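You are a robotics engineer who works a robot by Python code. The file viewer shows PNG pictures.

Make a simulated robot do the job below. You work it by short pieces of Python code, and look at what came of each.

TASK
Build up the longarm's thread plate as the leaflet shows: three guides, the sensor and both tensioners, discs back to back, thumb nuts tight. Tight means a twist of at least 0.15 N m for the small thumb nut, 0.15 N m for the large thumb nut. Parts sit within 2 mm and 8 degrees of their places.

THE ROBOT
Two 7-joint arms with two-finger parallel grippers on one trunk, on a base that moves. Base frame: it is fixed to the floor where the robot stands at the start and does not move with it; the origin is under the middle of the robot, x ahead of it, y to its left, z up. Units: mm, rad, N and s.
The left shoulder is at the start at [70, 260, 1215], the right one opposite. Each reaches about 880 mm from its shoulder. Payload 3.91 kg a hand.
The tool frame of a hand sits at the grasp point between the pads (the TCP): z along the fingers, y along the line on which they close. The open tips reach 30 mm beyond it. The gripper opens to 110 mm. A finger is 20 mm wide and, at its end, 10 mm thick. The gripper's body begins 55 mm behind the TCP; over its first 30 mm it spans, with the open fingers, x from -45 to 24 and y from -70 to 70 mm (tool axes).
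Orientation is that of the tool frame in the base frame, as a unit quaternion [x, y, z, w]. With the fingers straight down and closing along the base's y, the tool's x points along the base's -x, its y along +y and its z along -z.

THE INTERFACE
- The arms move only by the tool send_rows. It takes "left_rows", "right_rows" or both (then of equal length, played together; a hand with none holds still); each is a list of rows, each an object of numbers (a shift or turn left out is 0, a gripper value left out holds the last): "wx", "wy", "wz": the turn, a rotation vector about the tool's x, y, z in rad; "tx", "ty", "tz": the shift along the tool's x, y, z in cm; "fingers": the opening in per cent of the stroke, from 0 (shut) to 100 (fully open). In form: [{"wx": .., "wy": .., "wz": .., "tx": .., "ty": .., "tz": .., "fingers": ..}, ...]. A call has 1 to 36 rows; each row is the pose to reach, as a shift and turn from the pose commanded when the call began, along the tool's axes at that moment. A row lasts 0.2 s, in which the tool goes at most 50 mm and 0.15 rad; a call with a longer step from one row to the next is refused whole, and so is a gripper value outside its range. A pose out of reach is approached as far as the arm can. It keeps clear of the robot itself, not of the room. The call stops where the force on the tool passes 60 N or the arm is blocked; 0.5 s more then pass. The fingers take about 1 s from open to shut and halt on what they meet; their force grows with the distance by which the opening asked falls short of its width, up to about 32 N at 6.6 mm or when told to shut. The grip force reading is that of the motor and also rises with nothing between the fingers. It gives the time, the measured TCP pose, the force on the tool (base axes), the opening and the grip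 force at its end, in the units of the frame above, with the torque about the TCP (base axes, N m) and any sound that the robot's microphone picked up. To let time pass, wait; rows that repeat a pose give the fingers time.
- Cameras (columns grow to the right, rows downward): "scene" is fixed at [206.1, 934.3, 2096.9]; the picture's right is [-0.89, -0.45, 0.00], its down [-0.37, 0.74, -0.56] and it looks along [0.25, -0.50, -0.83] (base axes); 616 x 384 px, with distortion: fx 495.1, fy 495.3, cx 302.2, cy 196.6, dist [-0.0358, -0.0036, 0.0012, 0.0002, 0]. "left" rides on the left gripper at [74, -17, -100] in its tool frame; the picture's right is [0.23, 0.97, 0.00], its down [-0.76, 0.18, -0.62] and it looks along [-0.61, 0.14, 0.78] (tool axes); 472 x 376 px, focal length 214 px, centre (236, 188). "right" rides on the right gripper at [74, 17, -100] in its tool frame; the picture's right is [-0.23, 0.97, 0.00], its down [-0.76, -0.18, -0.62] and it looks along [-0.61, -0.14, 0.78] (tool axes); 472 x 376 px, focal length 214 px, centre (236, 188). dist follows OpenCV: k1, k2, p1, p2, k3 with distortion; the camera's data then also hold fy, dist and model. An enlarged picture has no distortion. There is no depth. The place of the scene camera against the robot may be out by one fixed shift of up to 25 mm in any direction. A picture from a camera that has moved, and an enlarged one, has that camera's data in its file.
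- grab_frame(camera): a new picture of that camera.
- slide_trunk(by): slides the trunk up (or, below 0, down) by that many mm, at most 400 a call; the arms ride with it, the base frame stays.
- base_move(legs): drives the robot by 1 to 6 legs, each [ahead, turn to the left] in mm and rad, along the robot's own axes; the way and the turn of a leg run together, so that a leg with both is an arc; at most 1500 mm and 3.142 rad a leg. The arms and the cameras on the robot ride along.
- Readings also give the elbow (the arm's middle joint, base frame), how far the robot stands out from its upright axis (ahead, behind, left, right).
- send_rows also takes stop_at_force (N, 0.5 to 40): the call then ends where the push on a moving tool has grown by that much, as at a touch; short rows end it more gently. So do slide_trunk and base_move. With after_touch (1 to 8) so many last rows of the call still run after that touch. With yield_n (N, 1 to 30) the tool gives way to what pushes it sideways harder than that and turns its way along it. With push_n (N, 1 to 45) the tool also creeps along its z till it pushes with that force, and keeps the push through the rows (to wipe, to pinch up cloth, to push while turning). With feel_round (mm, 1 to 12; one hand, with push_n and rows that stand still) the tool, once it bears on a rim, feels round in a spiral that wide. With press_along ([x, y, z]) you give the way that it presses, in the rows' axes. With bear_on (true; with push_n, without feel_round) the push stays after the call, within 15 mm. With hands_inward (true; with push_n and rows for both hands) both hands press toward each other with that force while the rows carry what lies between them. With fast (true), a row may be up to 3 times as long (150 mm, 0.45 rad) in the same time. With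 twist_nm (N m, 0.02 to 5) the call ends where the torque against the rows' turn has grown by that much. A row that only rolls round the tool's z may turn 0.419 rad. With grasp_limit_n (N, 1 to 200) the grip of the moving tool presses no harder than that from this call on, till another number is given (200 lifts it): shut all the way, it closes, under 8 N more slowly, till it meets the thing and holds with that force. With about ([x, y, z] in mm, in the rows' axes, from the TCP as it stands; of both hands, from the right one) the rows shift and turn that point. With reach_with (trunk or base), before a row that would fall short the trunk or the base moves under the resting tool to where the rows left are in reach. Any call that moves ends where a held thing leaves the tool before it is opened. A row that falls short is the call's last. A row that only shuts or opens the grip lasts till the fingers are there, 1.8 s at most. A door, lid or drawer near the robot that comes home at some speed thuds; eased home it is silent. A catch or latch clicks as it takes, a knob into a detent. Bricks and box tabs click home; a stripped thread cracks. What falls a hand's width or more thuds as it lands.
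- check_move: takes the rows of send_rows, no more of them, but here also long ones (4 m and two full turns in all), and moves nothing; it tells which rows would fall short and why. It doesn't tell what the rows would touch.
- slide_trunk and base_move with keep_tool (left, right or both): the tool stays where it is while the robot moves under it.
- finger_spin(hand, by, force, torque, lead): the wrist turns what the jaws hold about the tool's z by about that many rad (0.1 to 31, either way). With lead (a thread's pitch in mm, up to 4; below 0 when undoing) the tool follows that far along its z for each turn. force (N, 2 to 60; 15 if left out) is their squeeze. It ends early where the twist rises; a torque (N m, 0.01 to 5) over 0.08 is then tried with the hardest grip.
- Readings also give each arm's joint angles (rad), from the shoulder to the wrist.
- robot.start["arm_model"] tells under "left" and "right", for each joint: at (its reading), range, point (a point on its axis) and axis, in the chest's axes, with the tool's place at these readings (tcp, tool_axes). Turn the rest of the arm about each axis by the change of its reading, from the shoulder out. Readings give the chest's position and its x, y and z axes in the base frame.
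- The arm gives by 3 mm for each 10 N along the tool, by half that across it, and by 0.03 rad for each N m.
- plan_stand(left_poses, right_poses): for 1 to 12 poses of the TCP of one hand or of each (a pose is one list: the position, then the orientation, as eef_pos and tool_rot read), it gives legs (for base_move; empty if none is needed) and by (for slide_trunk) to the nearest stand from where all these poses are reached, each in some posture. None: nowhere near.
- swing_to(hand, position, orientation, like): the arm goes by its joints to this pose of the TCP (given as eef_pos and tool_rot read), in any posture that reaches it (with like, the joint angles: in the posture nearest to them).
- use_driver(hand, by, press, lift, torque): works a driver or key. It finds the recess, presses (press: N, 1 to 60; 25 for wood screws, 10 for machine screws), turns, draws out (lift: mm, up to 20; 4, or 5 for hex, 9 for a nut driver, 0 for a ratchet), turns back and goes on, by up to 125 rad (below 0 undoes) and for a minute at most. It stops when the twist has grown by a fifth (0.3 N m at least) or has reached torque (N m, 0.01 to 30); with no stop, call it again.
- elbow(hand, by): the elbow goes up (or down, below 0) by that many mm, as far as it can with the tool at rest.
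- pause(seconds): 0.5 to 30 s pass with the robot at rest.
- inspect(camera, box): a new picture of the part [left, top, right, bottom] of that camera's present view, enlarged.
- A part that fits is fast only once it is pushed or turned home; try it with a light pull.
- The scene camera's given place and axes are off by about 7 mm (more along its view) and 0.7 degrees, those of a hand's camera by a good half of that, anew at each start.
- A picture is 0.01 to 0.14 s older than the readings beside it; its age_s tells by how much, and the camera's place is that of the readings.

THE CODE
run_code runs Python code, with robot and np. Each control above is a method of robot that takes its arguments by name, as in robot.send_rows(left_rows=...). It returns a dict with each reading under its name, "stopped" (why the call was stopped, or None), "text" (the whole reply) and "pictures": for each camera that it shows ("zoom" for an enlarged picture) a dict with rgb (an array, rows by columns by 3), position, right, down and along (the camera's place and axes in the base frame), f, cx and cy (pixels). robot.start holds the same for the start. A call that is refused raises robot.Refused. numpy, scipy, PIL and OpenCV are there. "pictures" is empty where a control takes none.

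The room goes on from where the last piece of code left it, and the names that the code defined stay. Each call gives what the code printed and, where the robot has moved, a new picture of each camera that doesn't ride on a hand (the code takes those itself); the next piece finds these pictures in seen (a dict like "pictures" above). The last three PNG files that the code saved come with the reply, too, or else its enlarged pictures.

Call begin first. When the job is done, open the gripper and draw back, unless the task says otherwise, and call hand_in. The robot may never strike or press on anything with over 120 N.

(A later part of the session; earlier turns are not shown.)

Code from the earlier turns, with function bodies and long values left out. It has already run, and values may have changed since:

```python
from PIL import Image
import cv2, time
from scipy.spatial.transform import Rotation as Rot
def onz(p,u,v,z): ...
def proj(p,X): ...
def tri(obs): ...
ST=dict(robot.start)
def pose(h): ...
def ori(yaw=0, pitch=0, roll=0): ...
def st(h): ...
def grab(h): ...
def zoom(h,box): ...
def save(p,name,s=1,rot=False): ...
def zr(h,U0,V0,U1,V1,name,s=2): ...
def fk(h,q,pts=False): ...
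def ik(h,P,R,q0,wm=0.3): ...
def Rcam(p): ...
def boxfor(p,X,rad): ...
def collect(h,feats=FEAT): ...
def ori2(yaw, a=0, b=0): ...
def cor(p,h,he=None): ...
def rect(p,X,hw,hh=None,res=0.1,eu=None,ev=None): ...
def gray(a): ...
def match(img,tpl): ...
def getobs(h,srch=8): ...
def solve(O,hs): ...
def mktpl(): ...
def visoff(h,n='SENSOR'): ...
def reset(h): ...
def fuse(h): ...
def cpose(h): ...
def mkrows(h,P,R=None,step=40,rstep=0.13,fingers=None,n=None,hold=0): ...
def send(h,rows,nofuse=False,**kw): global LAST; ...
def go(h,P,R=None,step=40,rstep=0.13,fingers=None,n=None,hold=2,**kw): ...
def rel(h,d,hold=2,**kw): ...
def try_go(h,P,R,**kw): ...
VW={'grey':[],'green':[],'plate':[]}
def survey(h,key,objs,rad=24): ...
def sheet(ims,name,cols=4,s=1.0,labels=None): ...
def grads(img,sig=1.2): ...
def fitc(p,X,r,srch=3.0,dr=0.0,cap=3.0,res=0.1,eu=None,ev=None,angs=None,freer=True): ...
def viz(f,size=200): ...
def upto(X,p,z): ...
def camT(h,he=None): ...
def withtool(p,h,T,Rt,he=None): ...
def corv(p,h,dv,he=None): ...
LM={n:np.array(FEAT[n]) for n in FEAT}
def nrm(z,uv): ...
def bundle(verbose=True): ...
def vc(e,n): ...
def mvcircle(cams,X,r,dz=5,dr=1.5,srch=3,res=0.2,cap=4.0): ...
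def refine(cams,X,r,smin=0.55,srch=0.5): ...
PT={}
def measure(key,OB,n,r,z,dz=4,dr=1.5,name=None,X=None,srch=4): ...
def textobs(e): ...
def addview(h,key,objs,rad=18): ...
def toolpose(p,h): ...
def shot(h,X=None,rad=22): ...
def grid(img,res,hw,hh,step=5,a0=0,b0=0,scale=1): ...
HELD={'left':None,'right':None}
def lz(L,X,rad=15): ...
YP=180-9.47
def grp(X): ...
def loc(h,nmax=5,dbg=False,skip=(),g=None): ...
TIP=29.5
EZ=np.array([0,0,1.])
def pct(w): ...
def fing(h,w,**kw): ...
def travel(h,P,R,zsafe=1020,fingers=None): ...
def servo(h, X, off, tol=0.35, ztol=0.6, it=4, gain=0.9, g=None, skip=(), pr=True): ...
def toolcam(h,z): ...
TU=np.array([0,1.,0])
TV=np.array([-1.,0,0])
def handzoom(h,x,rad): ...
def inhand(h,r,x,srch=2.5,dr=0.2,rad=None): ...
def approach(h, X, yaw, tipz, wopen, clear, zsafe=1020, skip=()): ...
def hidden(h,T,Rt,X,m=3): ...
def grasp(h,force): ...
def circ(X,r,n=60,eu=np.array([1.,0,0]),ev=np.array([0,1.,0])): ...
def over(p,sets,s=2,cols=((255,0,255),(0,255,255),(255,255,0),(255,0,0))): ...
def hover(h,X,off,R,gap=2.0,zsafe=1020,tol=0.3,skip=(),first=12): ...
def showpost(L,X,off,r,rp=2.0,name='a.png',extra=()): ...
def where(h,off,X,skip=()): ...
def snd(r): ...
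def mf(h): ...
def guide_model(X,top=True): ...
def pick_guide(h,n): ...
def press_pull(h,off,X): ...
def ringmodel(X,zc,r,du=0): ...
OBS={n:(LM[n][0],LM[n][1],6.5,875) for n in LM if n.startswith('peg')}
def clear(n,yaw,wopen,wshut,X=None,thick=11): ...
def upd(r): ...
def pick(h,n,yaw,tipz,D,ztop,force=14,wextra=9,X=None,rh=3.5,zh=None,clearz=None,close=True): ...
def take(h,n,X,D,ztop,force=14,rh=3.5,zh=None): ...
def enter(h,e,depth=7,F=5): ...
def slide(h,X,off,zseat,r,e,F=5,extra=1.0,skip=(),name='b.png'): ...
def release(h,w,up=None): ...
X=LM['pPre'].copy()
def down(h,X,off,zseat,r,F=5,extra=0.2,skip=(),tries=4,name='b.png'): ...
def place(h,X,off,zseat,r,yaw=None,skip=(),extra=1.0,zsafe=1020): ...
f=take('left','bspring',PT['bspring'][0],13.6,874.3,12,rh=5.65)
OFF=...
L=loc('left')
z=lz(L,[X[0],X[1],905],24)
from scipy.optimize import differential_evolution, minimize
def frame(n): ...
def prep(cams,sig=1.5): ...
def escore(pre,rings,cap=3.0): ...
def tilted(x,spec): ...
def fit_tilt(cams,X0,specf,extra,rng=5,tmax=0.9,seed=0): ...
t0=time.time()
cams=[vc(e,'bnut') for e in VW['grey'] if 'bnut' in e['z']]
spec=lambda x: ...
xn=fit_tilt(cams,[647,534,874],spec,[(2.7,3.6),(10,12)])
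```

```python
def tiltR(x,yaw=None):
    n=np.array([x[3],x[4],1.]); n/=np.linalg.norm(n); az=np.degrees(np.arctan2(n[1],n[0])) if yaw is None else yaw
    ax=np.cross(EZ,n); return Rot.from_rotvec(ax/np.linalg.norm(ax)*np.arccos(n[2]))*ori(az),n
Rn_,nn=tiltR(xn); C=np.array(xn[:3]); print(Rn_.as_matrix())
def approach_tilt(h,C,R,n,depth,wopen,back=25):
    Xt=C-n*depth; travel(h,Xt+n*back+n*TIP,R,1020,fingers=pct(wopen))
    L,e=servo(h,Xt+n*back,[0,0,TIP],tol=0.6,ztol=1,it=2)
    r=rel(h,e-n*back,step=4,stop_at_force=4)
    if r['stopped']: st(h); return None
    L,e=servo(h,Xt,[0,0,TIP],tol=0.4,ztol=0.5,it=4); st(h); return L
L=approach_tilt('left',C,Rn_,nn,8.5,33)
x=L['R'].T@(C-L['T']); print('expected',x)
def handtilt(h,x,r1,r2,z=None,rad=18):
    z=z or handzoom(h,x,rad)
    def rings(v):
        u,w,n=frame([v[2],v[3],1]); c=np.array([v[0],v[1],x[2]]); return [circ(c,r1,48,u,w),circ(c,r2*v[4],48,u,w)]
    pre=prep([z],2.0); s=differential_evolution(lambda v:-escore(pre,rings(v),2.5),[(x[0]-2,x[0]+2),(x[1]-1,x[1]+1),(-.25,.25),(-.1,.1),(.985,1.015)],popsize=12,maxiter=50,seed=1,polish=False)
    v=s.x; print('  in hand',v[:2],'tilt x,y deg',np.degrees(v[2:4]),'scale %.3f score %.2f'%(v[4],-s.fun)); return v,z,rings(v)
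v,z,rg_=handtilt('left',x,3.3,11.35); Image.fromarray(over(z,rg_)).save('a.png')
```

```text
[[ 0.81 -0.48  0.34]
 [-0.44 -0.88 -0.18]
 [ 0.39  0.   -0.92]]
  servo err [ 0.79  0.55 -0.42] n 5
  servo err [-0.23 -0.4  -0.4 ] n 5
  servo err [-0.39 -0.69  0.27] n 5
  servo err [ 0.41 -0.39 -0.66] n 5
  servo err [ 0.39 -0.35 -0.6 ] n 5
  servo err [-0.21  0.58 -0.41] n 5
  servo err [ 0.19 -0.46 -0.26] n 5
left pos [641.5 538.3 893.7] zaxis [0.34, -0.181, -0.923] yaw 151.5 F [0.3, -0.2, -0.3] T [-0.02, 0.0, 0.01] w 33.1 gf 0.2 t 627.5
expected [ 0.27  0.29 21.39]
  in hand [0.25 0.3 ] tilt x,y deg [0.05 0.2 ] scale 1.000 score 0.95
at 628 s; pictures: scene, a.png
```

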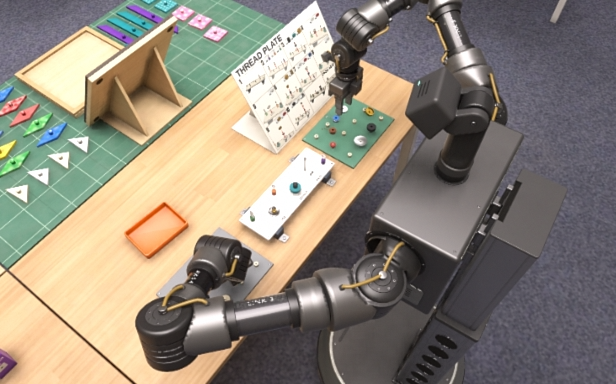

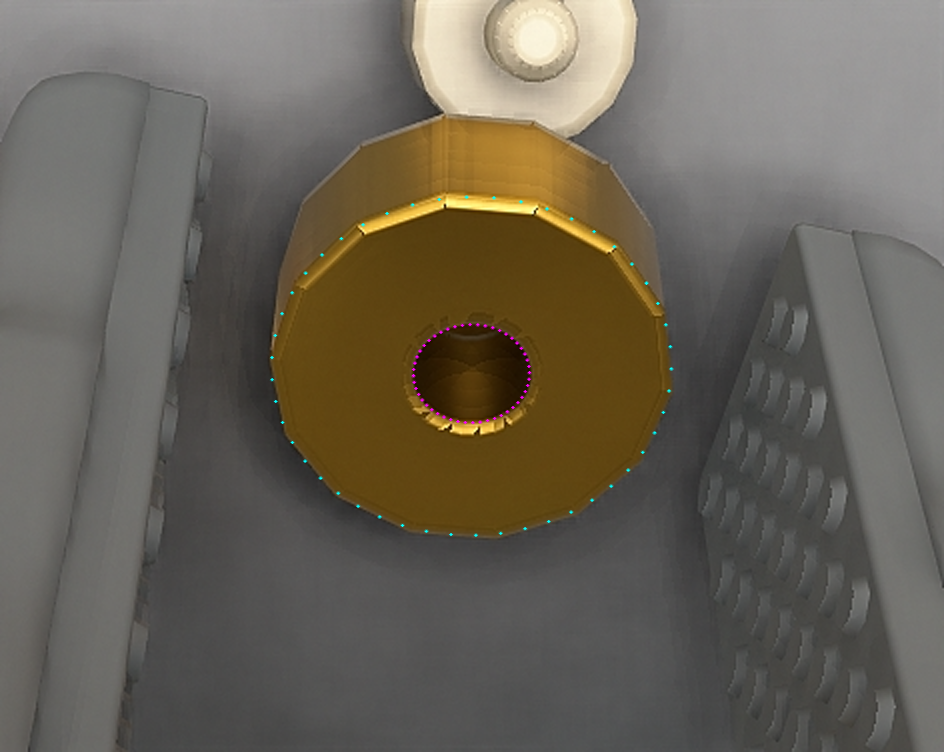

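```python
grasp('left',25); OBS.pop('bnut'); L=loc('left'); x=L['R'].T@(C-L['T']); print('expected',x)
v,z,rg_=handtilt('left',x,3.3,11.35)
r=rel('left',nn*15,step=3,stop_at_force=6); rel('left',nn*30,step=12); HELD['left']=(10,40); st('left')
p,R=cpose('left'); go('left',[p[0],p[1],980],ori(171))
v,z,rg_=handtilt('left',x,3.3,11.35); Image.fromarray(over(z,rg_)).save('a.png'); XN=np.array([v[0],v[1],x[2]])
```

```text
left pos [641.7 538.3 893.4] zaxis [0.34, -0.183, -0.922] yaw 151.5 F [-0.4, -1.2, 0.4] T [-0.01, -0.06, 0.01] w 20.6 gf 23.9 t 629.1
expected [ 0.24  0.36 21.06]
  in hand [0.11 0.14] tilt x,y deg [-1.86 -1.07] scale 0.989 score 0.87
left pos [626.5 544.8 934.1] zaxis [0.34, -0.183, -0.922] yaw 151.5 F [0.1, 0.6, -0.8] T [-0.02, 0.0, 0.0] w 20.6 gf 24.1 t 632.0
  in hand [0.04 0.21] tilt x,y deg [-1.54 -1.02] scale 0.986 score 0.73
at 634 s; pictures: scene, a.png
```

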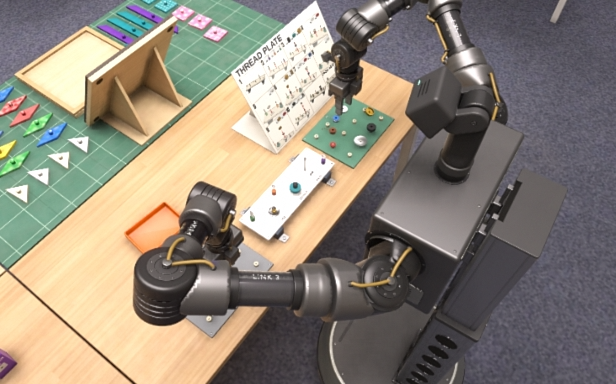

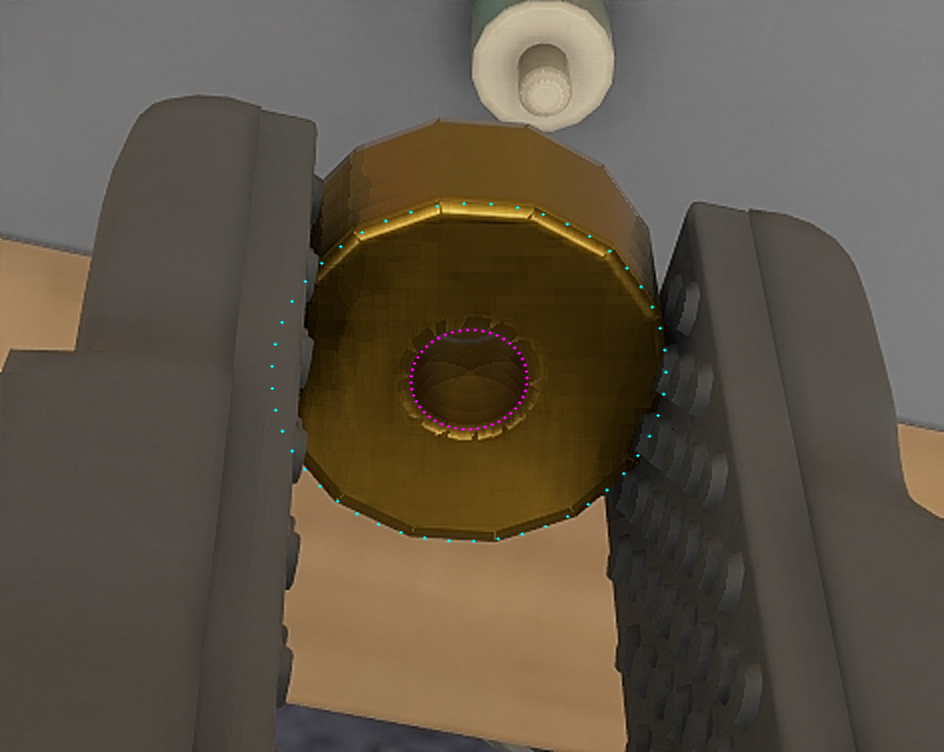

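```python
travel('right',[583,110,1005],ori2(81,-45),zsafe=1040)
X=LM['pPre'].copy(); OFF=XN+[0,0,14.0]
travel('left',[X[0],X[1]+20,1020],ori(250))
L,e=hover('left',X,OFF,ori(325),skip=('pPre',),gap=4,first=14,tol=0.4); showpost(L,X,OFF,7.5,2.0); print(ST['left_joint angles'])
def side(h,X,hw=20,hh=26,zc=None,res=0.08,name=None,L=None):
    L=L or loc(h,g='plate'); C=np.array([X[0],X[1],X[2] if zc is None else zc]); z=lz(L,C,hh*1.05)
    v=C-z['position']; v[2]=0; v/=np.linalg.norm(v); eu=np.cross(v,EZ)
    im=rect(z,C,hw,hh,res,eu,-EZ)
    for a in range(int(C[2]-hh)//5*5+5,int(C[2]+hh)+1,5):
        y=int(round((C[2]+hh-a)/res)); im[min(y,im.shape[0]-1),::6]=(255,0,255); cv2.putText(im,str(a),(2,y-2),0,.45,(255,255,0),1)
    im[::6,im.shape[1]//2]=(255,0,255)
    if name: Image.fromarray(im).save(name)
    return im
side('right',X,zc=917,hw=28,hh=30,name='b.png');
```

```text
servo err [-0.05  0.2   0.25] n 5
  servo err [ 0.88  0.22 -0.25] n 5
  servo err [-0.3  -0.46 -0.93] n 5
  servo err [-0.41 -0.28  0.27] n 5
  servo err [0.4  0.4  0.51] n 5
  servo err [ 0.62 -0.44 -0.22] n 5
  servo err [-1.09  0.17  0.15] n 5
[1.829, 0.154, -1.922, 1.908, -1.196, 0.141, 2.806]
  loc right [('MAIN', 0.01)] dv [-0.18  0.01 -0.    0.    0.04  0.01]
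at 650 s; pictures: scene, a.png, b.png
```

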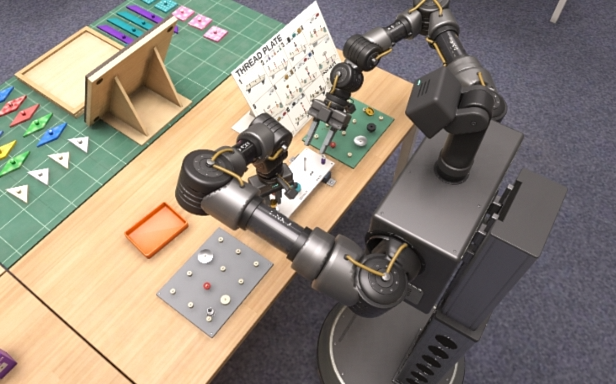

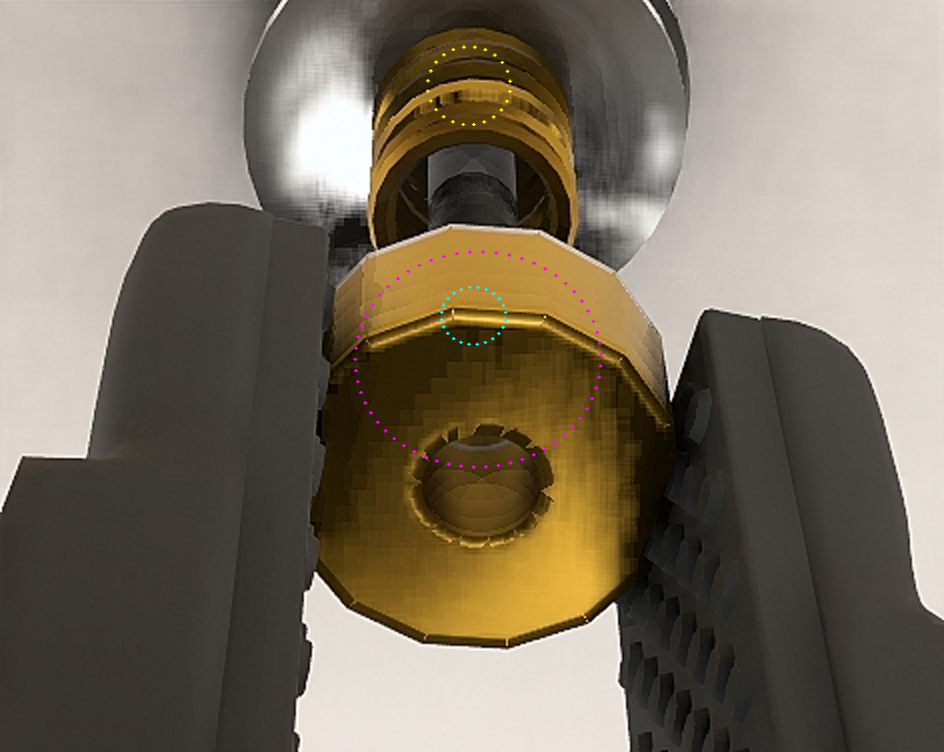

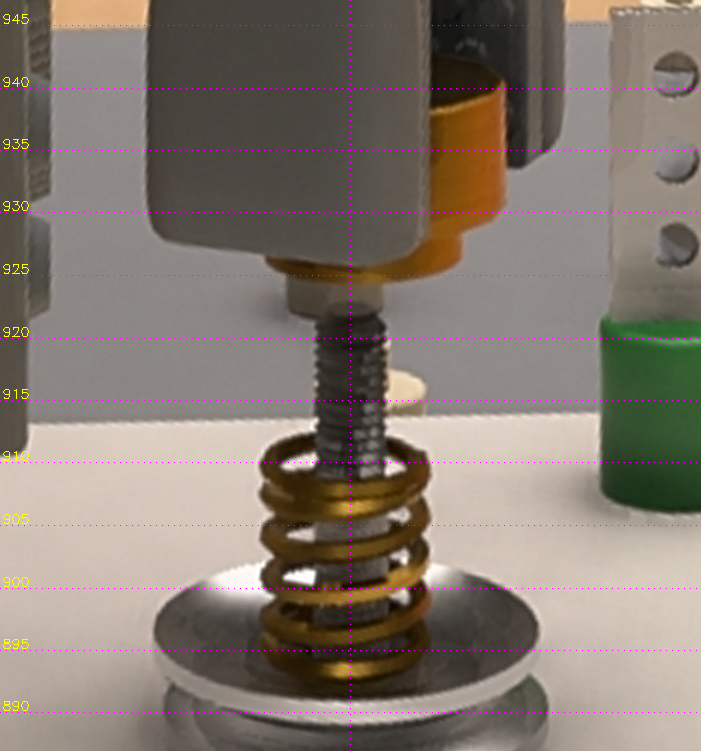

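```python
OFF=XN+[0,0,13.2]
L,e=servo('left',X+[0,0,2],OFF,tol=0.35,ztol=0.8,it=6,gain=0.6,skip=('pPre',))
r=enter('left',e,7,3); print(mf('left')); st('left'); L,B=where('left',OFF,X,('pPre',))
side('right',X,zc=917,hw=28,hh=30,name='b.png');
```

```text
servo err [-1.09  0.17 -2.65] n 5
  servo err [ 0.35 -0.2  -1.43] n 5
  servo err [ 0.18 -0.07 -0.05] n 5
[0.3, 0.67, -0.78]
left pos [618.8 315.9 952.3] zaxis [-0.002, 0.001, -1.0] yaw -35.3 F [1.1, -0.9, -0.1] T [0.01, 0.0, 0.0] w 20.6 gf 24.2 t 653.6
  foot at z 917.81, off axis [-0.3  -0.38] n 5
  loc right [('MAIN', 0.01)] dv [-0.18 -0.01 -0.03 -0.    0.04  0.01]
at 654 s; pictures: scene, b.png
```

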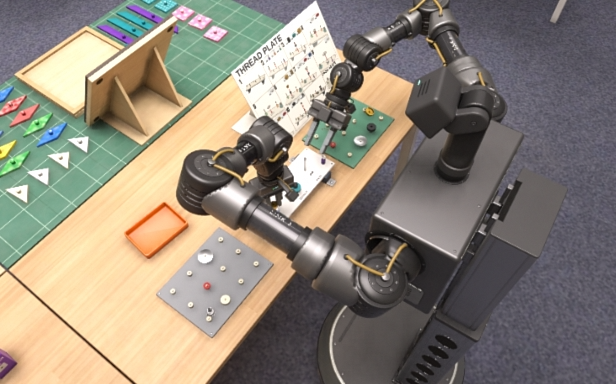

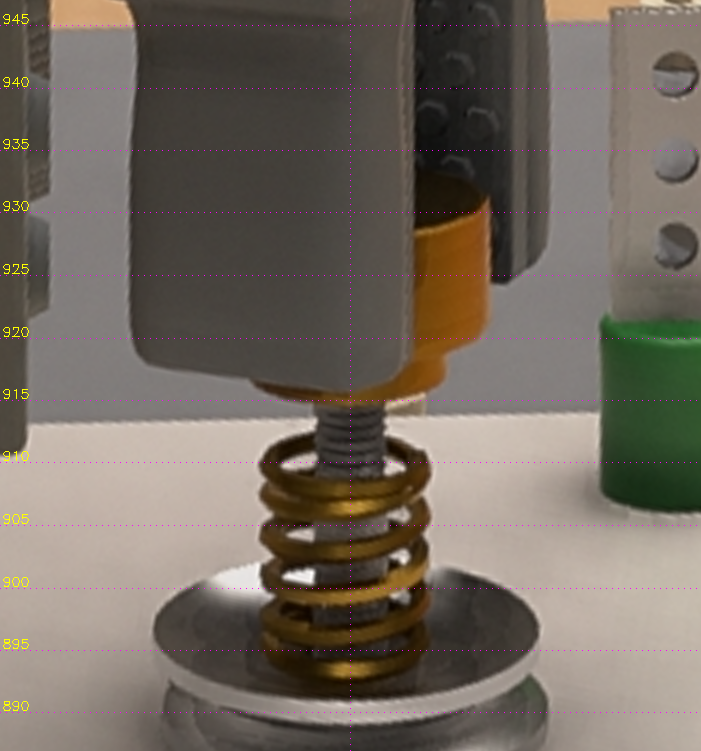

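```python
r=rel('left',[0.15,0.2,-8],n=12,hold=2,stop_at_force=3,nofuse=True); print(mf('left')); st('left'); L,B=where('left',OFF,X,('pPre',))
side('right',X,zc=917,hw=28,hh=30,name='b.png');
```

```text
STOPPED: stopped in row 6 (left hand): the force on the tool changed by as much as was asked; the commanded pose now lies on the row's line, as far along as the tool got
[1.7, 1.5, 0.3]
left pos [620.4 317.4 948.3] zaxis [0.0, 0.0, -1.0] yaw -35.3 F [1.7, 1.5, 0.3] T [0.05, -0.06, 0.02] w 20.6 gf 24.5 t 655.2
  foot at z 914.83, off axis [0.1  0.03] n 5
  loc right [('MAIN', 0.01)] dv [-0.16  0.01 -0.01  0.    0.04  0.01]
at 655 s; pictures: scene, b.png
```

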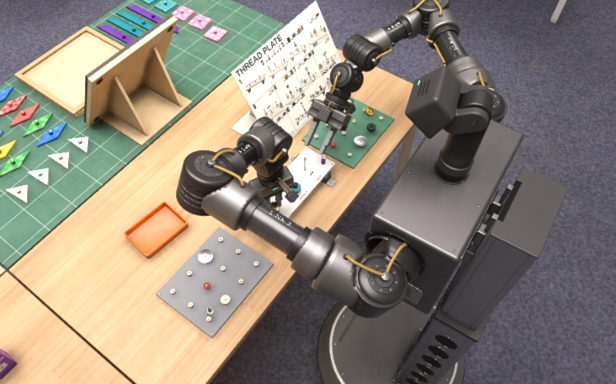

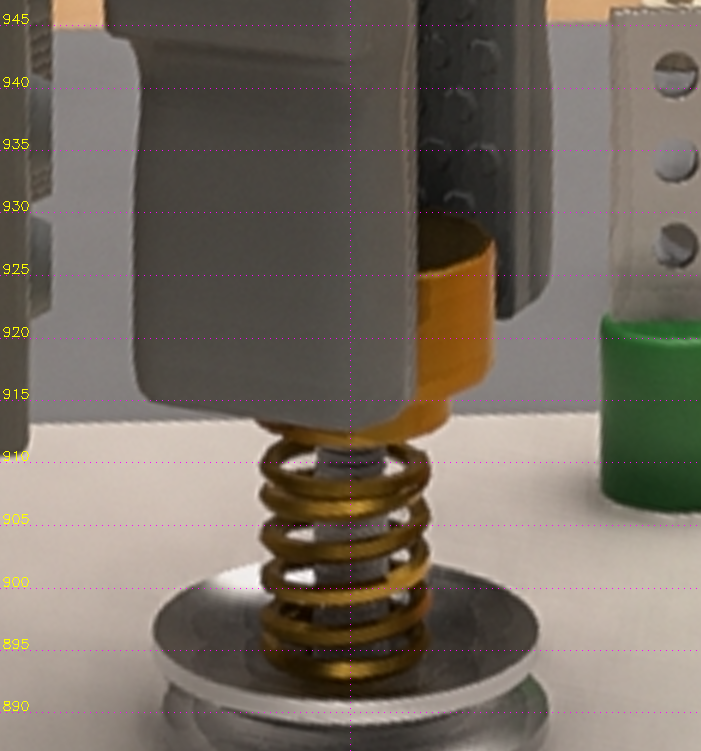

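```python
def turn(h,a,step=0.2,lead=0.0,hold=2,**kw):
    n=int(np.ceil(abs(a)/step)); rows=[dict(wz=float(a*i/n),tz=float(lead*a*i/n/2/np.pi/10)) for i in list(range(1,n+1))+[n]*hold]
    return send(h,rows,nofuse=True,**kw)
for k in range(3):
    r=turn('left',1.75,push_n=3,twist_nm=0.15); print(mf('left')); st('left'); L,B=where('left',OFF,X,('pPre',))
    if r['stopped']: break
print(r['text'][:400]); print(ST['left_joint angles'])
side('right',X,zc=917,hw=28,hh=30,name='b.png');
```

```text
[3.04, 1.66, 3.07]
left pos [620.3 317.3 948. ] zaxis [0.001, 0.003, -1.0] yaw -135.7 F [2.3, 2.0, 1.6] T [0.04, 0.02, 0.03] w 20.6 gf 24.1 t 657.7
  loc left [('s1', 0.02)] dv [-1.23 -0.21  0.25  0.01  0.09  0.11]
  foot at z 913.95, off axis [-0.35 -0.02] n 1
[3.1, 1.45, 3.46]
left pos [619.7 318.2 949.4] zaxis [0.003, 0.001, -1.0] yaw 123.9 F [1.7, 1.1, 1.0] T [0.0, 0.0, -0.01] w 20.6 gf 24.4 t 660.0
  loc left [('s4', 0.02)] dv [-0.46 -0.34 -0.26 -0.07  0.08  0.  ]
  foot at z 914.36, off axis [-0.06 -0.18] n 1
[3.44, 1.78, 2.57]
left pos [619.9 318.1 949.1] zaxis [0.002, 0.0, -1.0] yaw 23.7 F [3.4, 1.9, 3.1] T [0.06, 0.04, -0.01] w 20.6 gf 24.1 t 662.4
  foot at z 913.63, off axis [-0.09  0.19] n 3
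t: 662.4
left_eef_pos: [619.9, 318.1, 949.1]
left_tool_rot: [-0.205, 0.979, 0.0, 0.001]
left_wrist_force: [3.4, 1.9, 3.1]
left_mean force: [3.44, 1.78, 2.57]
left_wrist_torque: [0.06, 0.04, -0.01]
left_grip_width: 20.6
left_finger_force: 24.1
left_joint angles: [2.021, 0.024, -2.276, 1.936, -0.787, 0.202, -2.354]
left_elbow: [607.6, 496.7, 1369.0]
right_eef_pos: [582.7, 109.2, 1004.9]
right_tool_r
[2.021, 0.024, -2.276, 1.936, -0.787, 0.202, -2.354]
  loc right [('MAIN', 0.01)] dv [-0.18 -0.01 -0.03 -0.    0.04  0.01]
at 662 s; pictures: scene, b.png
```

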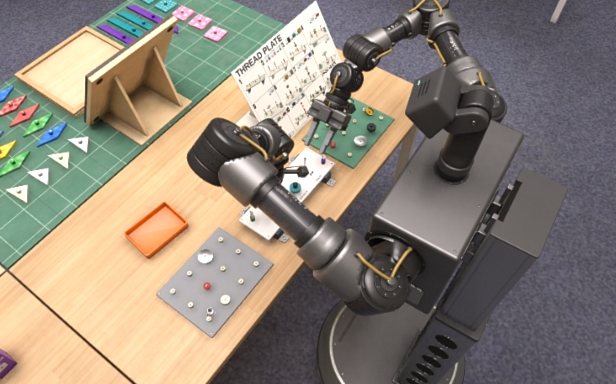

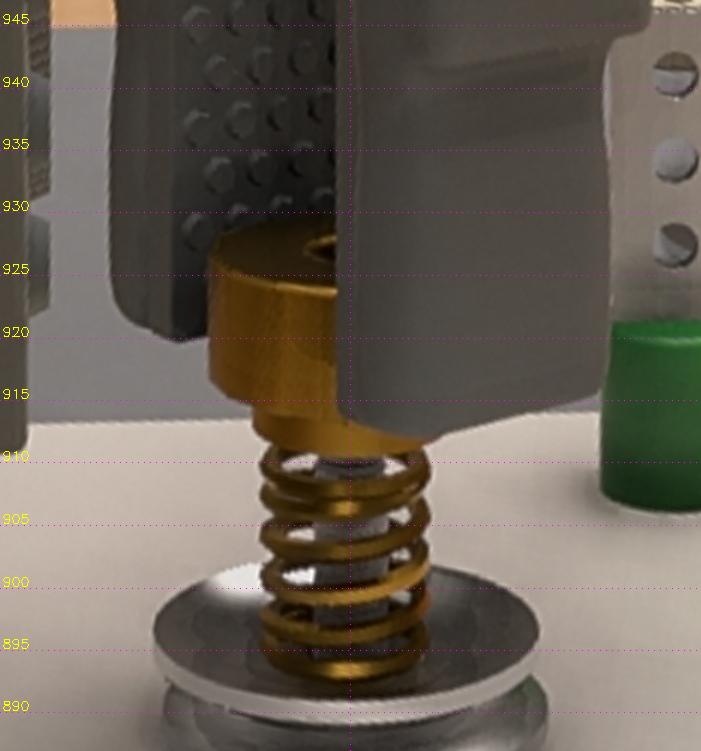

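```python
r=rel('left',[0.7,0.35,0.5],n=1,hold=4,nofuse=True); print(mf('left'))
r=upd(robot.finger_spin(hand='left',by=12,force=15,torque=0.22,lead=1.0)); reset('left')
print({k:v for k,v in r.items() if k not in robot.start or k=='stopped'}); st('left'); print(ST['left_joint angles'])
L,B=where('left',OFF,X,('pPre',))
side('right',X,zc=917,hw=28,hh=30,name='b.png');
```

```text
[0.35, 0.44, 0.38]
{'stopped': None, 'left_mean force': [-0.21, 0.19, 0.17], 'right_mean force': [-0.05, -0.06, 0.16], 'fingers rolled': 12.008, 'strokes': 5}
left pos [620.  314.9 946.6] zaxis [0.002, 0.013, -1.0] yaw 55.8 F [0.0, -0.2, -0.8] T [0.01, -0.01, -0.01] w 32.8 gf 0.1 t 707.2
[1.688, 0.171, -1.754, 1.876, -1.393, 0.061, -1.922]
  loc left [('PRE', 0.02)] dv [-0.32  0.55  0.26  0.05  0.05 -0.03]
  foot at z 912.54, off axis [ 0.11 -0.17] n 1
  loc right [('MAIN', 0.0)] dv [-0.15  0.   -0.02 -0.    0.03  0.01]
at 707 s; pictures: scene, b.png
```

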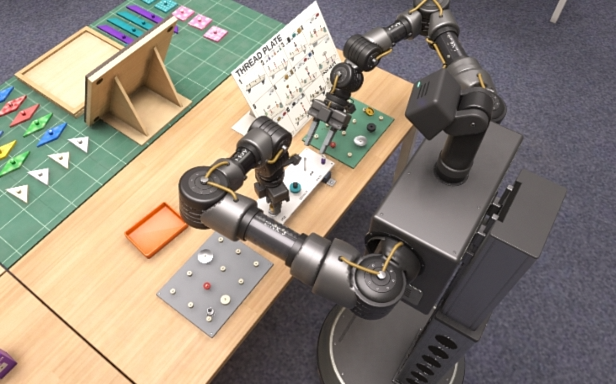

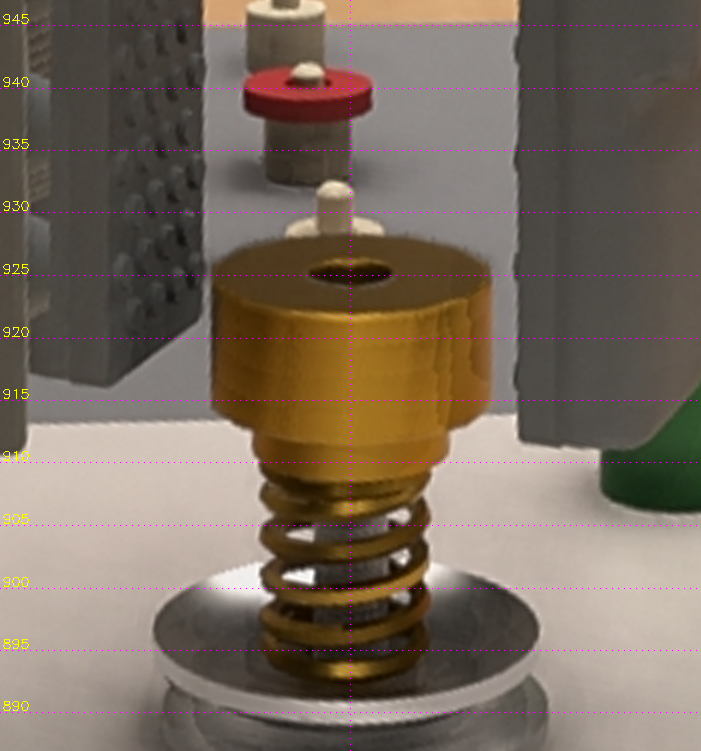

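```python
p,R=cpose('left'); go('left',p,ori(100))
L,e=servo('left',[X[0],X[1],916.5],[0,0.2,TIP],tol=0.5,ztol=0.8,it=3,skip=('pPre',))
r=upd(robot.finger_spin(hand='left',by=12,force=15,torque=0.22,lead=1.0)); reset('left')
print({k:v for k,v in r.items() if k not in robot.start or k=='stopped'}); st('left'); print(ST['left_joint angles']); print(r['text'][-500:])
side('right',X,zc=917,hw=28,hh=30,name='b.png');
```

```text
servo err [-0.24  0.25 -0.58] n 2
{'stopped': 'the twist at the wrist rose to the torque asked for', 'left_mean force': [0.06, 0.31, 0.16], 'right_mean force': [0.02, -0.05, 0.14], 'fingers rolled': 9.023, 'strokes': 7}
left pos [618.8 317.1 944.9] zaxis [-0.008, 0.001, -1.0] yaw 165.9 F [-0.6, 0.6, 0.1] T [0.02, 0.01, 0.01] w 32.8 gf 0.1 t 761.0
[1.627, 0.188, -1.667, 1.864, -1.471, 0.037, -0.026]
p_width: 41.0
right_finger_force: 0.1
right_joint angles: [1.67, 0.904, -1.801, 2.185, -0.651, 0.154, 1.361]
right_elbow: [421.4, -270.1, 1235.0]
trunk travel left (down, up): [-726.0, 214.0]
robot x, y, heading: [160.4, 302.2, -0.118]
stands out: [558.0, 284.0, 359.0, 611.0]
chest position: [160.8, 303.7, 1216.2]
chest axes: [[0.9932, -0.1168, -0.0002], [0.1168, 0.9932, 0.0001], [0.0002, -0.0001, 1.0]]
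fingers rolled: 9.023
strokes: 7
stopped: the twist at the wrist rose to the torque asked for
  loc right [('MAIN', 0.0)] dv [-0.15  0.01 -0.    0.    0.03  0.01]
at 761 s; pictures: scene, b.png
```

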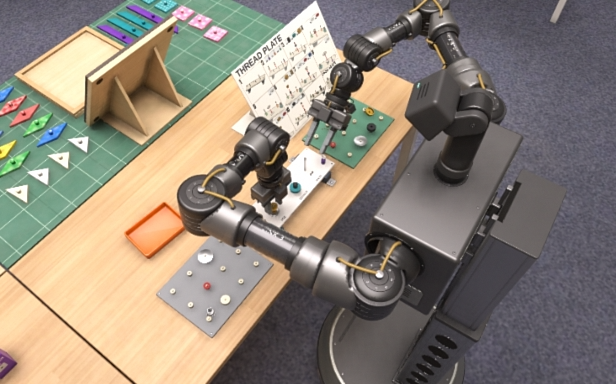

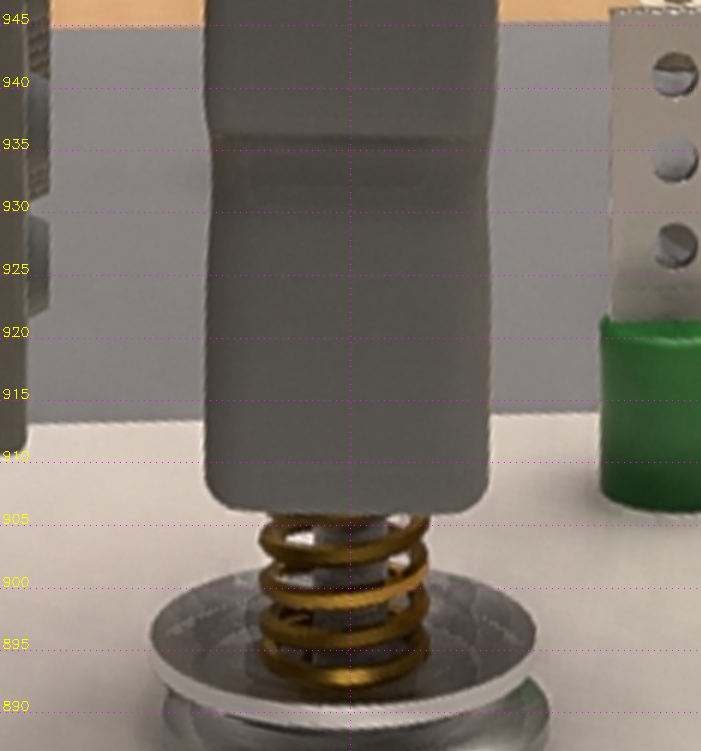

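```python
def tq(h,n=4):
    T=[]
    for i in range(n): upd(robot.pause(seconds=0.5)); T.append(ST[h+'_wrist_torque'][2])
    return float(np.mean(T))
def check_tight(h,target=0.2,step=0.012,nmax=25):
    grasp(h,200); t0=tq(h); y0=pose(h)[1]; print('start torque %.3f'%t0)
    for i in range(nmax):
        r=turn(h,step,hold=2); t=tq(h,3); print('  cmd %.3f turned %.3f torque %.3f'%((i+1)*step,(y0.inv()*pose(h)[1]).as_rotvec()[2],t),mf(h))
        if abs(t)>=target: break
    return t
p,R=cpose('left'); go('left',p,ori(166))
L,e=servo('left',[X[0],X[1],915.5],[0,0.2,TIP],tol=0.4,ztol=0.8,it=3,skip=('pPre',))
t=check_tight('left',0.19)
```

```text
servo err [ 0.44 -0.09  0.08] n 3
  servo err [0.57 0.02 0.03] n 3
  servo err [ 0.52  0.28 -0.2 ] n 3
  servo err [-0.61  0.29 -0.41] n 3
left pos [620.  316.6 945.1] zaxis [0.003, -0.004, -1.0] yaw 165.9 F [0.5, -0.2, 0.3] T [0.03, 0.03, -0.04] w 20.5 gf 32.0 t 765.4
start torque -0.003
  cmd 0.012 turned 0.006 torque 0.050 [0.83, -2.01, 1.13]
  cmd 0.024 turned 0.020 torque 0.103 [1.37, -2.8, 1.56]
  cmd 0.036 turned 0.030 torque 0.077 [1.65, -2.51, 0.9]
  cmd 0.048 turned 0.046 torque 0.083 [0.98, -2.59, 0.93]
  cmd 0.060 turned 0.056 torque 0.097 [0.81, -2.54, 0.36]
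  cmd 0.072 turned 0.066 torque 0.087 [1.0, -2.62, -0.14]
  cmd 0.084 turned 0.083 torque 0.073 [0.03, -0.27, 3.07]
  cmd 0.096 turned 0.095 torque 0.090 [-0.59, -0.1, 3.12]
  cmd 0.108 turned 0.105 torque 0.083 [-0.29, -0.68, 0.72]
  cmd 0.120 turned 0.119 torque 0.073 [0.09, 0.24, 0.98]
  cmd 0.132 turned 0.130 torque 0.083 [0.68, -1.51, 0.32]
  cmd 0.144 turned 0.137 torque 0.083 [-0.32, -0.4, 0.89]
  cmd 0.156 turned 0.154 torque 0.097 [0.47, -1.94, 0.37]
  cmd 0.168 turned 0.164 torque 0.097 [1.55, -2.31, 0.34]
  cmd 0.180 turned 0.174 torque 0.093 [1.23, -2.22, 0.6]
  cmd 0.192 turned 0.189 torque 0.113 [0.75, -2.58, 0.97]
  cmd 0.204 turned 0.199 torque 0.070 [1.32, -2.73, 0.15]
  cmd 0.216 turned 0.213 torque 0.067 [-0.58, -0.65, 0.8]
  cmd 0.228 turned 0.224 torque 0.093 [1.19, -1.8, 0.34]
  cmd 0.240 turned 0.240 torque 0.083 [1.38, -1.95, 0.67]
  cmd 0.252 turned 0.251 torque 0.073 [0.92, -2.13, 0.5]
  cmd 0.264 turned 0.259 torque 0.083 [1.12, -2.42, 0.14]
  cmd 0.276 turned 0.273 torque 0.007 [0.68, -1.66, 0.45]
  cmd 0.288 turned 0.283 torque 0.097 [0.77, -2.79, 0.59]
  cmd 0.300 turned 0.298 torque 0.070 [-0.43, -0.48, 0.92]
at 822 s; pictures: scene, 2358_zoom.png, 2359_zoom.png, 2360_zoom.png
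```

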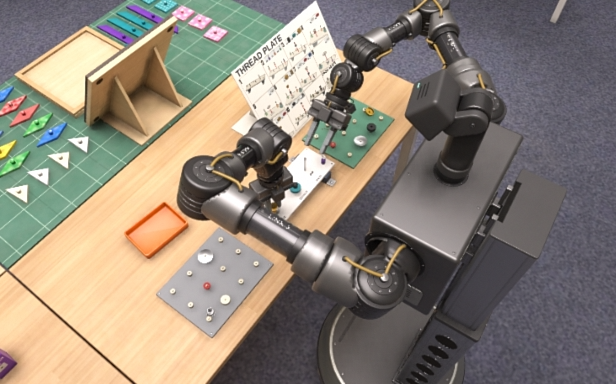

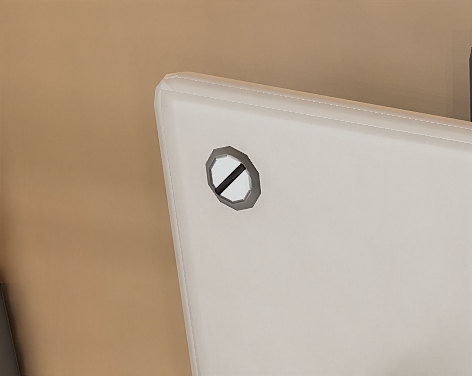

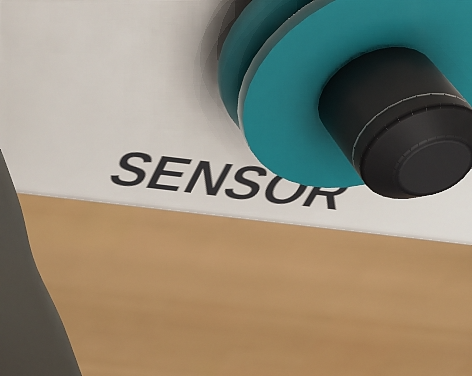

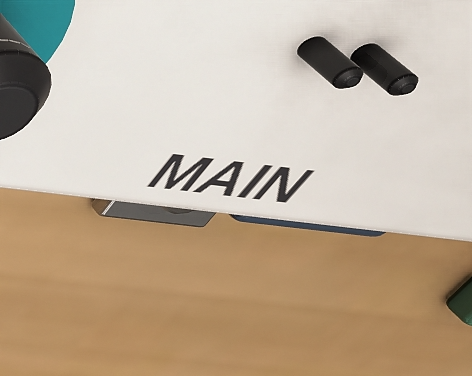

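```python
z0=handzoom('left',[0,0,21],16)
r=turn('left',0.22,step=0.03,twist_nm=0.12); st('left'); print(mf('left'),tq('left'))
z1=handzoom('left',[0,0,21],16)
sheet([z0,z1],'a.png',2,1.7)
```

```text
STOPPED: stopped in row 2 (left hand): the torque grew by the amount asked; the commanded pose is now the measured one
left pos [620.1 316.3 945.1] zaxis [-0.001, -0.002, -1.0] yaw 148.2 F [-0.4, 0.2, 1.0] T [-0.02, 0.04, -0.09] w 20.5 gf 32.0 t 823.2
[-0.4, 0.2, 1.0] -0.02
at 825 s; pictures: scene, a.png
```

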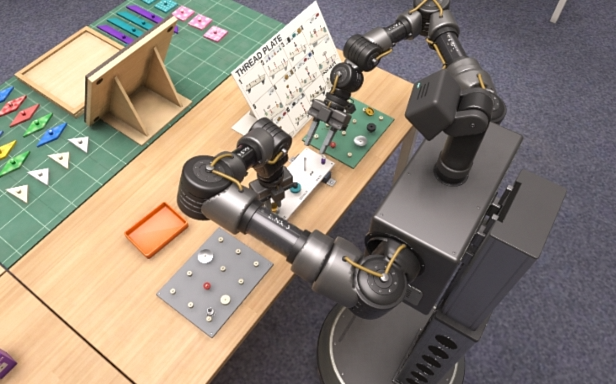

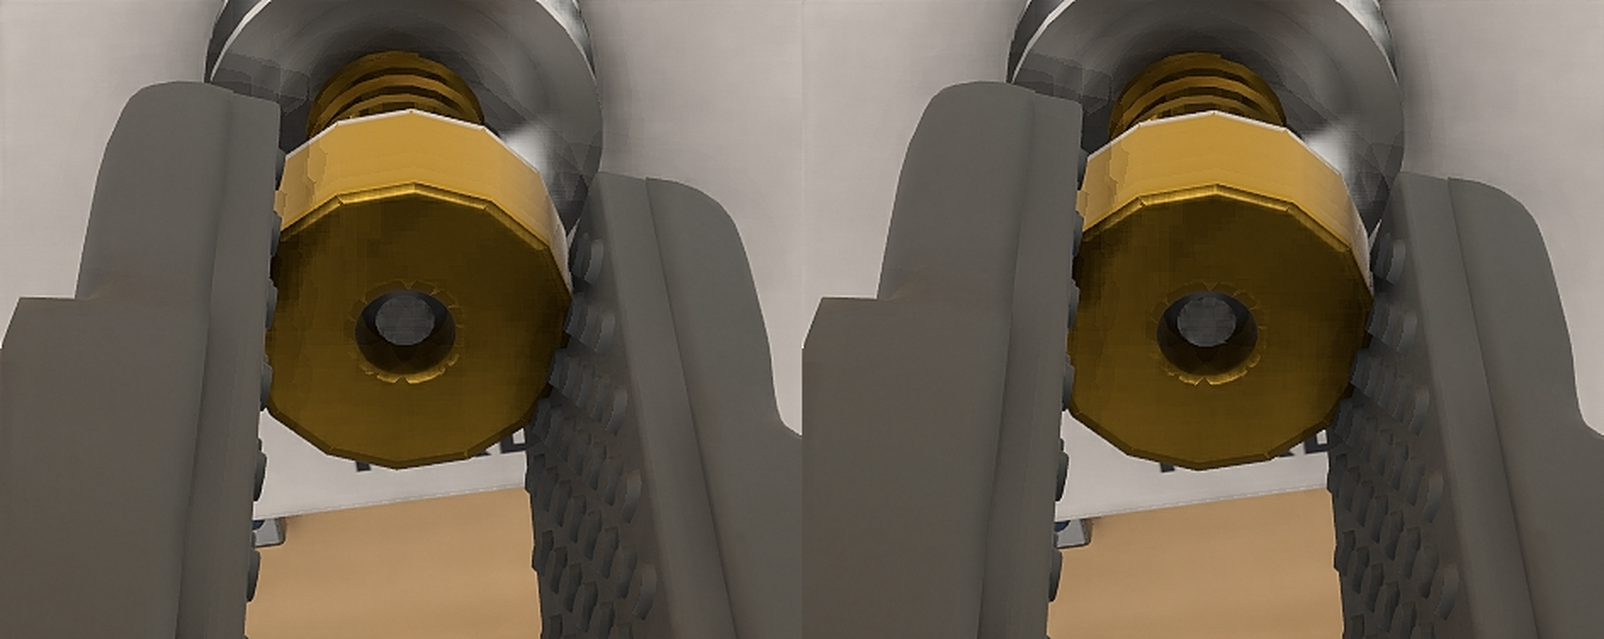

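```python
def nutang(z,zt=21.0,r=11.3):
    # phase of the polygon, from the near and far rim in the hand's frame
    im=rect(z,[0,0.2,zt],14,14,0.05,TU,TV); return im
z0=handzoom('left',[0,0,21],16)
for k in range(6):
    r=send('left',[dict(wz=0.015)],nofuse=True); T=[(round(ST['t'],1),ST['left_wrist_torque'][2])]
    for i in range(5): upd(robot.pause(seconds=0.5)); T.append(ST['left_wrist_torque'][2])
    print(T)
z1=handzoom('left',[0,0,21],16); st('left')
sheet([grid(nutang(z0),.05,14,14),grid(nutang(z1),.05,14,14)],'a.png',2,1.3)
```

```text
[(825.7, 0.21), 0.08, 0.08, 0.05, 0.09, 0.09]
[(828.7, 0.21), 0.12, 0.07, 0.12, 0.09, 0.12]
[(831.7, 0.2), 0.1, 0.07, 0.09, 0.1, 0.05]
[(834.7, 0.23), 0.1, 0.11, 0.13, 0.12, 0.1]
[(837.7, 0.23), 0.13, 0.1, 0.15, 0.09, 0.09]
[(840.7, 0.16), 0.09, 0.09, 0.1, 0.08, 0.08]
left pos [619.3 316.6 945. ] zaxis [-0.002, 0.001, -1.0] yaw 143.3 F [-0.2, 0.6, 2.7] T [0.03, -0.02, 0.08] w 20.5 gf 31.8 t 843.2
at 843 s; pictures: scene, a.png
```

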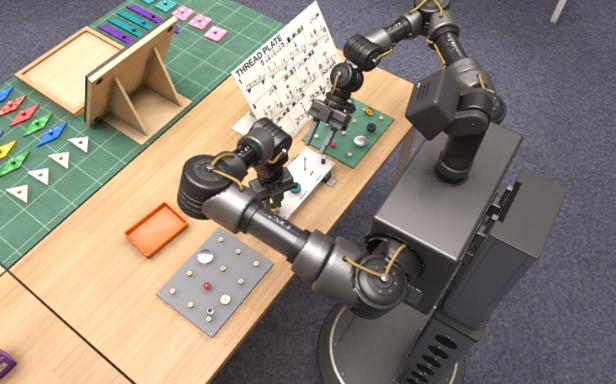

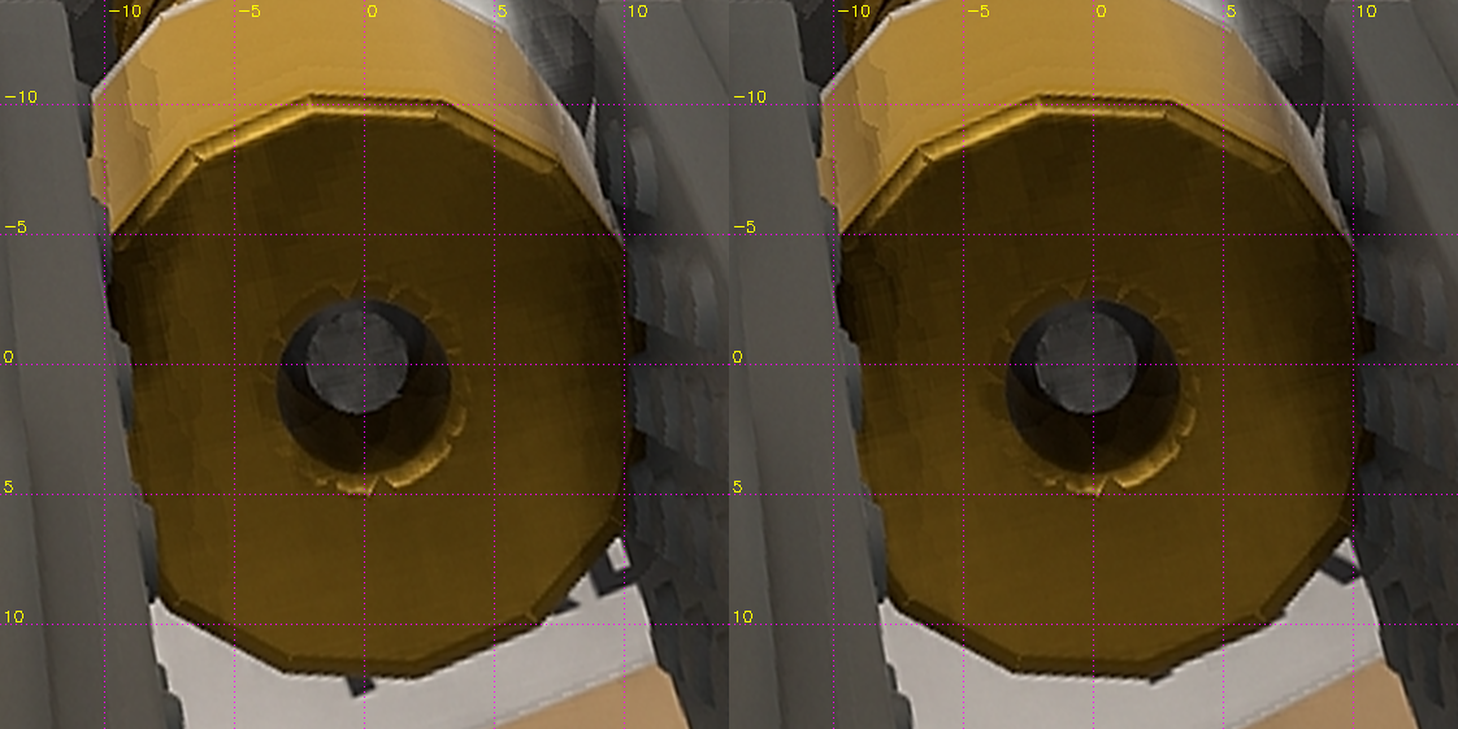

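```python
def probe(h,n=3):
    mv=[];stt=[]
    for k in range(n):
        send(h,[dict(wz=0.015)],nofuse=True); mv.append(ST[h+'_wrist_torque'][2]); stt.append(tq(h,2))
    return np.mean(mv),np.mean(stt)
for k in range(6):
    r=turn('left',0.2,step=0.04,lead=1.0,hold=0); m=ST['left_wrist_torque'][2]; a,b=probe('left'); print(k,'fast %.2f slow %.3f rest %.3f'%(m,a,b),ST['left_wrist_force'])
    if b>=0.155 or a>=0.31: break
z1=handzoom('left',[0,0,21],16); st('left')
sheet([grid(nutang(z0),.05,14,14),grid(nutang(z1),.05,14,14)],'a.png',2,1.0)
```

```text
0 fast 0.43 slow 0.447 rest 0.387 [-0.1, -1.8, 1.0]
left pos [619.  316.6 945. ] zaxis [0.002, -0.001, -1.0] yaw 129.9 F [-0.1, -1.8, 1.0] T [-0.03, -0.06, 0.31] w 20.7 gf 31.9 t 848.9
at 849 s; pictures: scene, a.png
```

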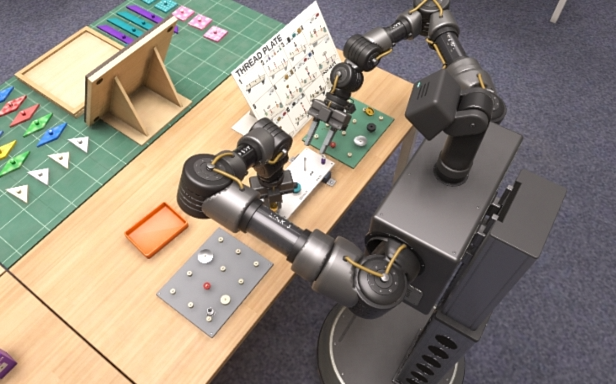

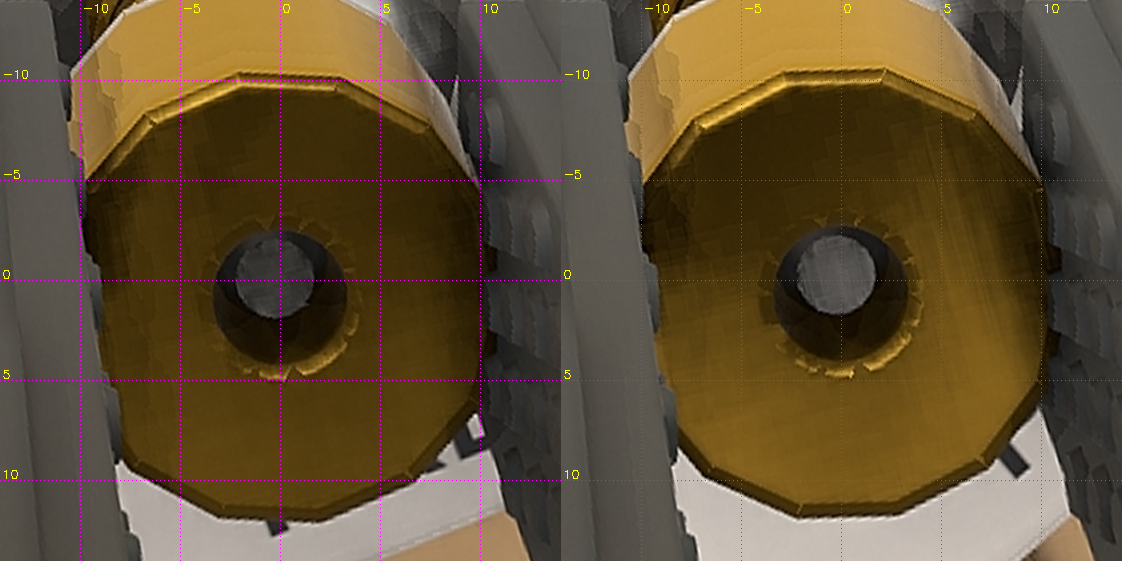

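```python
send('left',[dict(wz=-0.006)],nofuse=True); print(ST['left_wrist_torque'])
release('left',34,1000); reset('left')
travel('left',[690,520,1030],ori(200))
go('right',[590,150,1010],ori2(81,-45))
A=side('right',X,zc=907,hw=24,hh=24,res=0.07); B_=side('right',LM['pSens'],zc=907,hw=24,hh=24,res=0.07); sheet([A,B_],'a.png',2)
```

```text
[0.04, -0.07, 0.31]
at 856 s; pictures: scene, a.png
```

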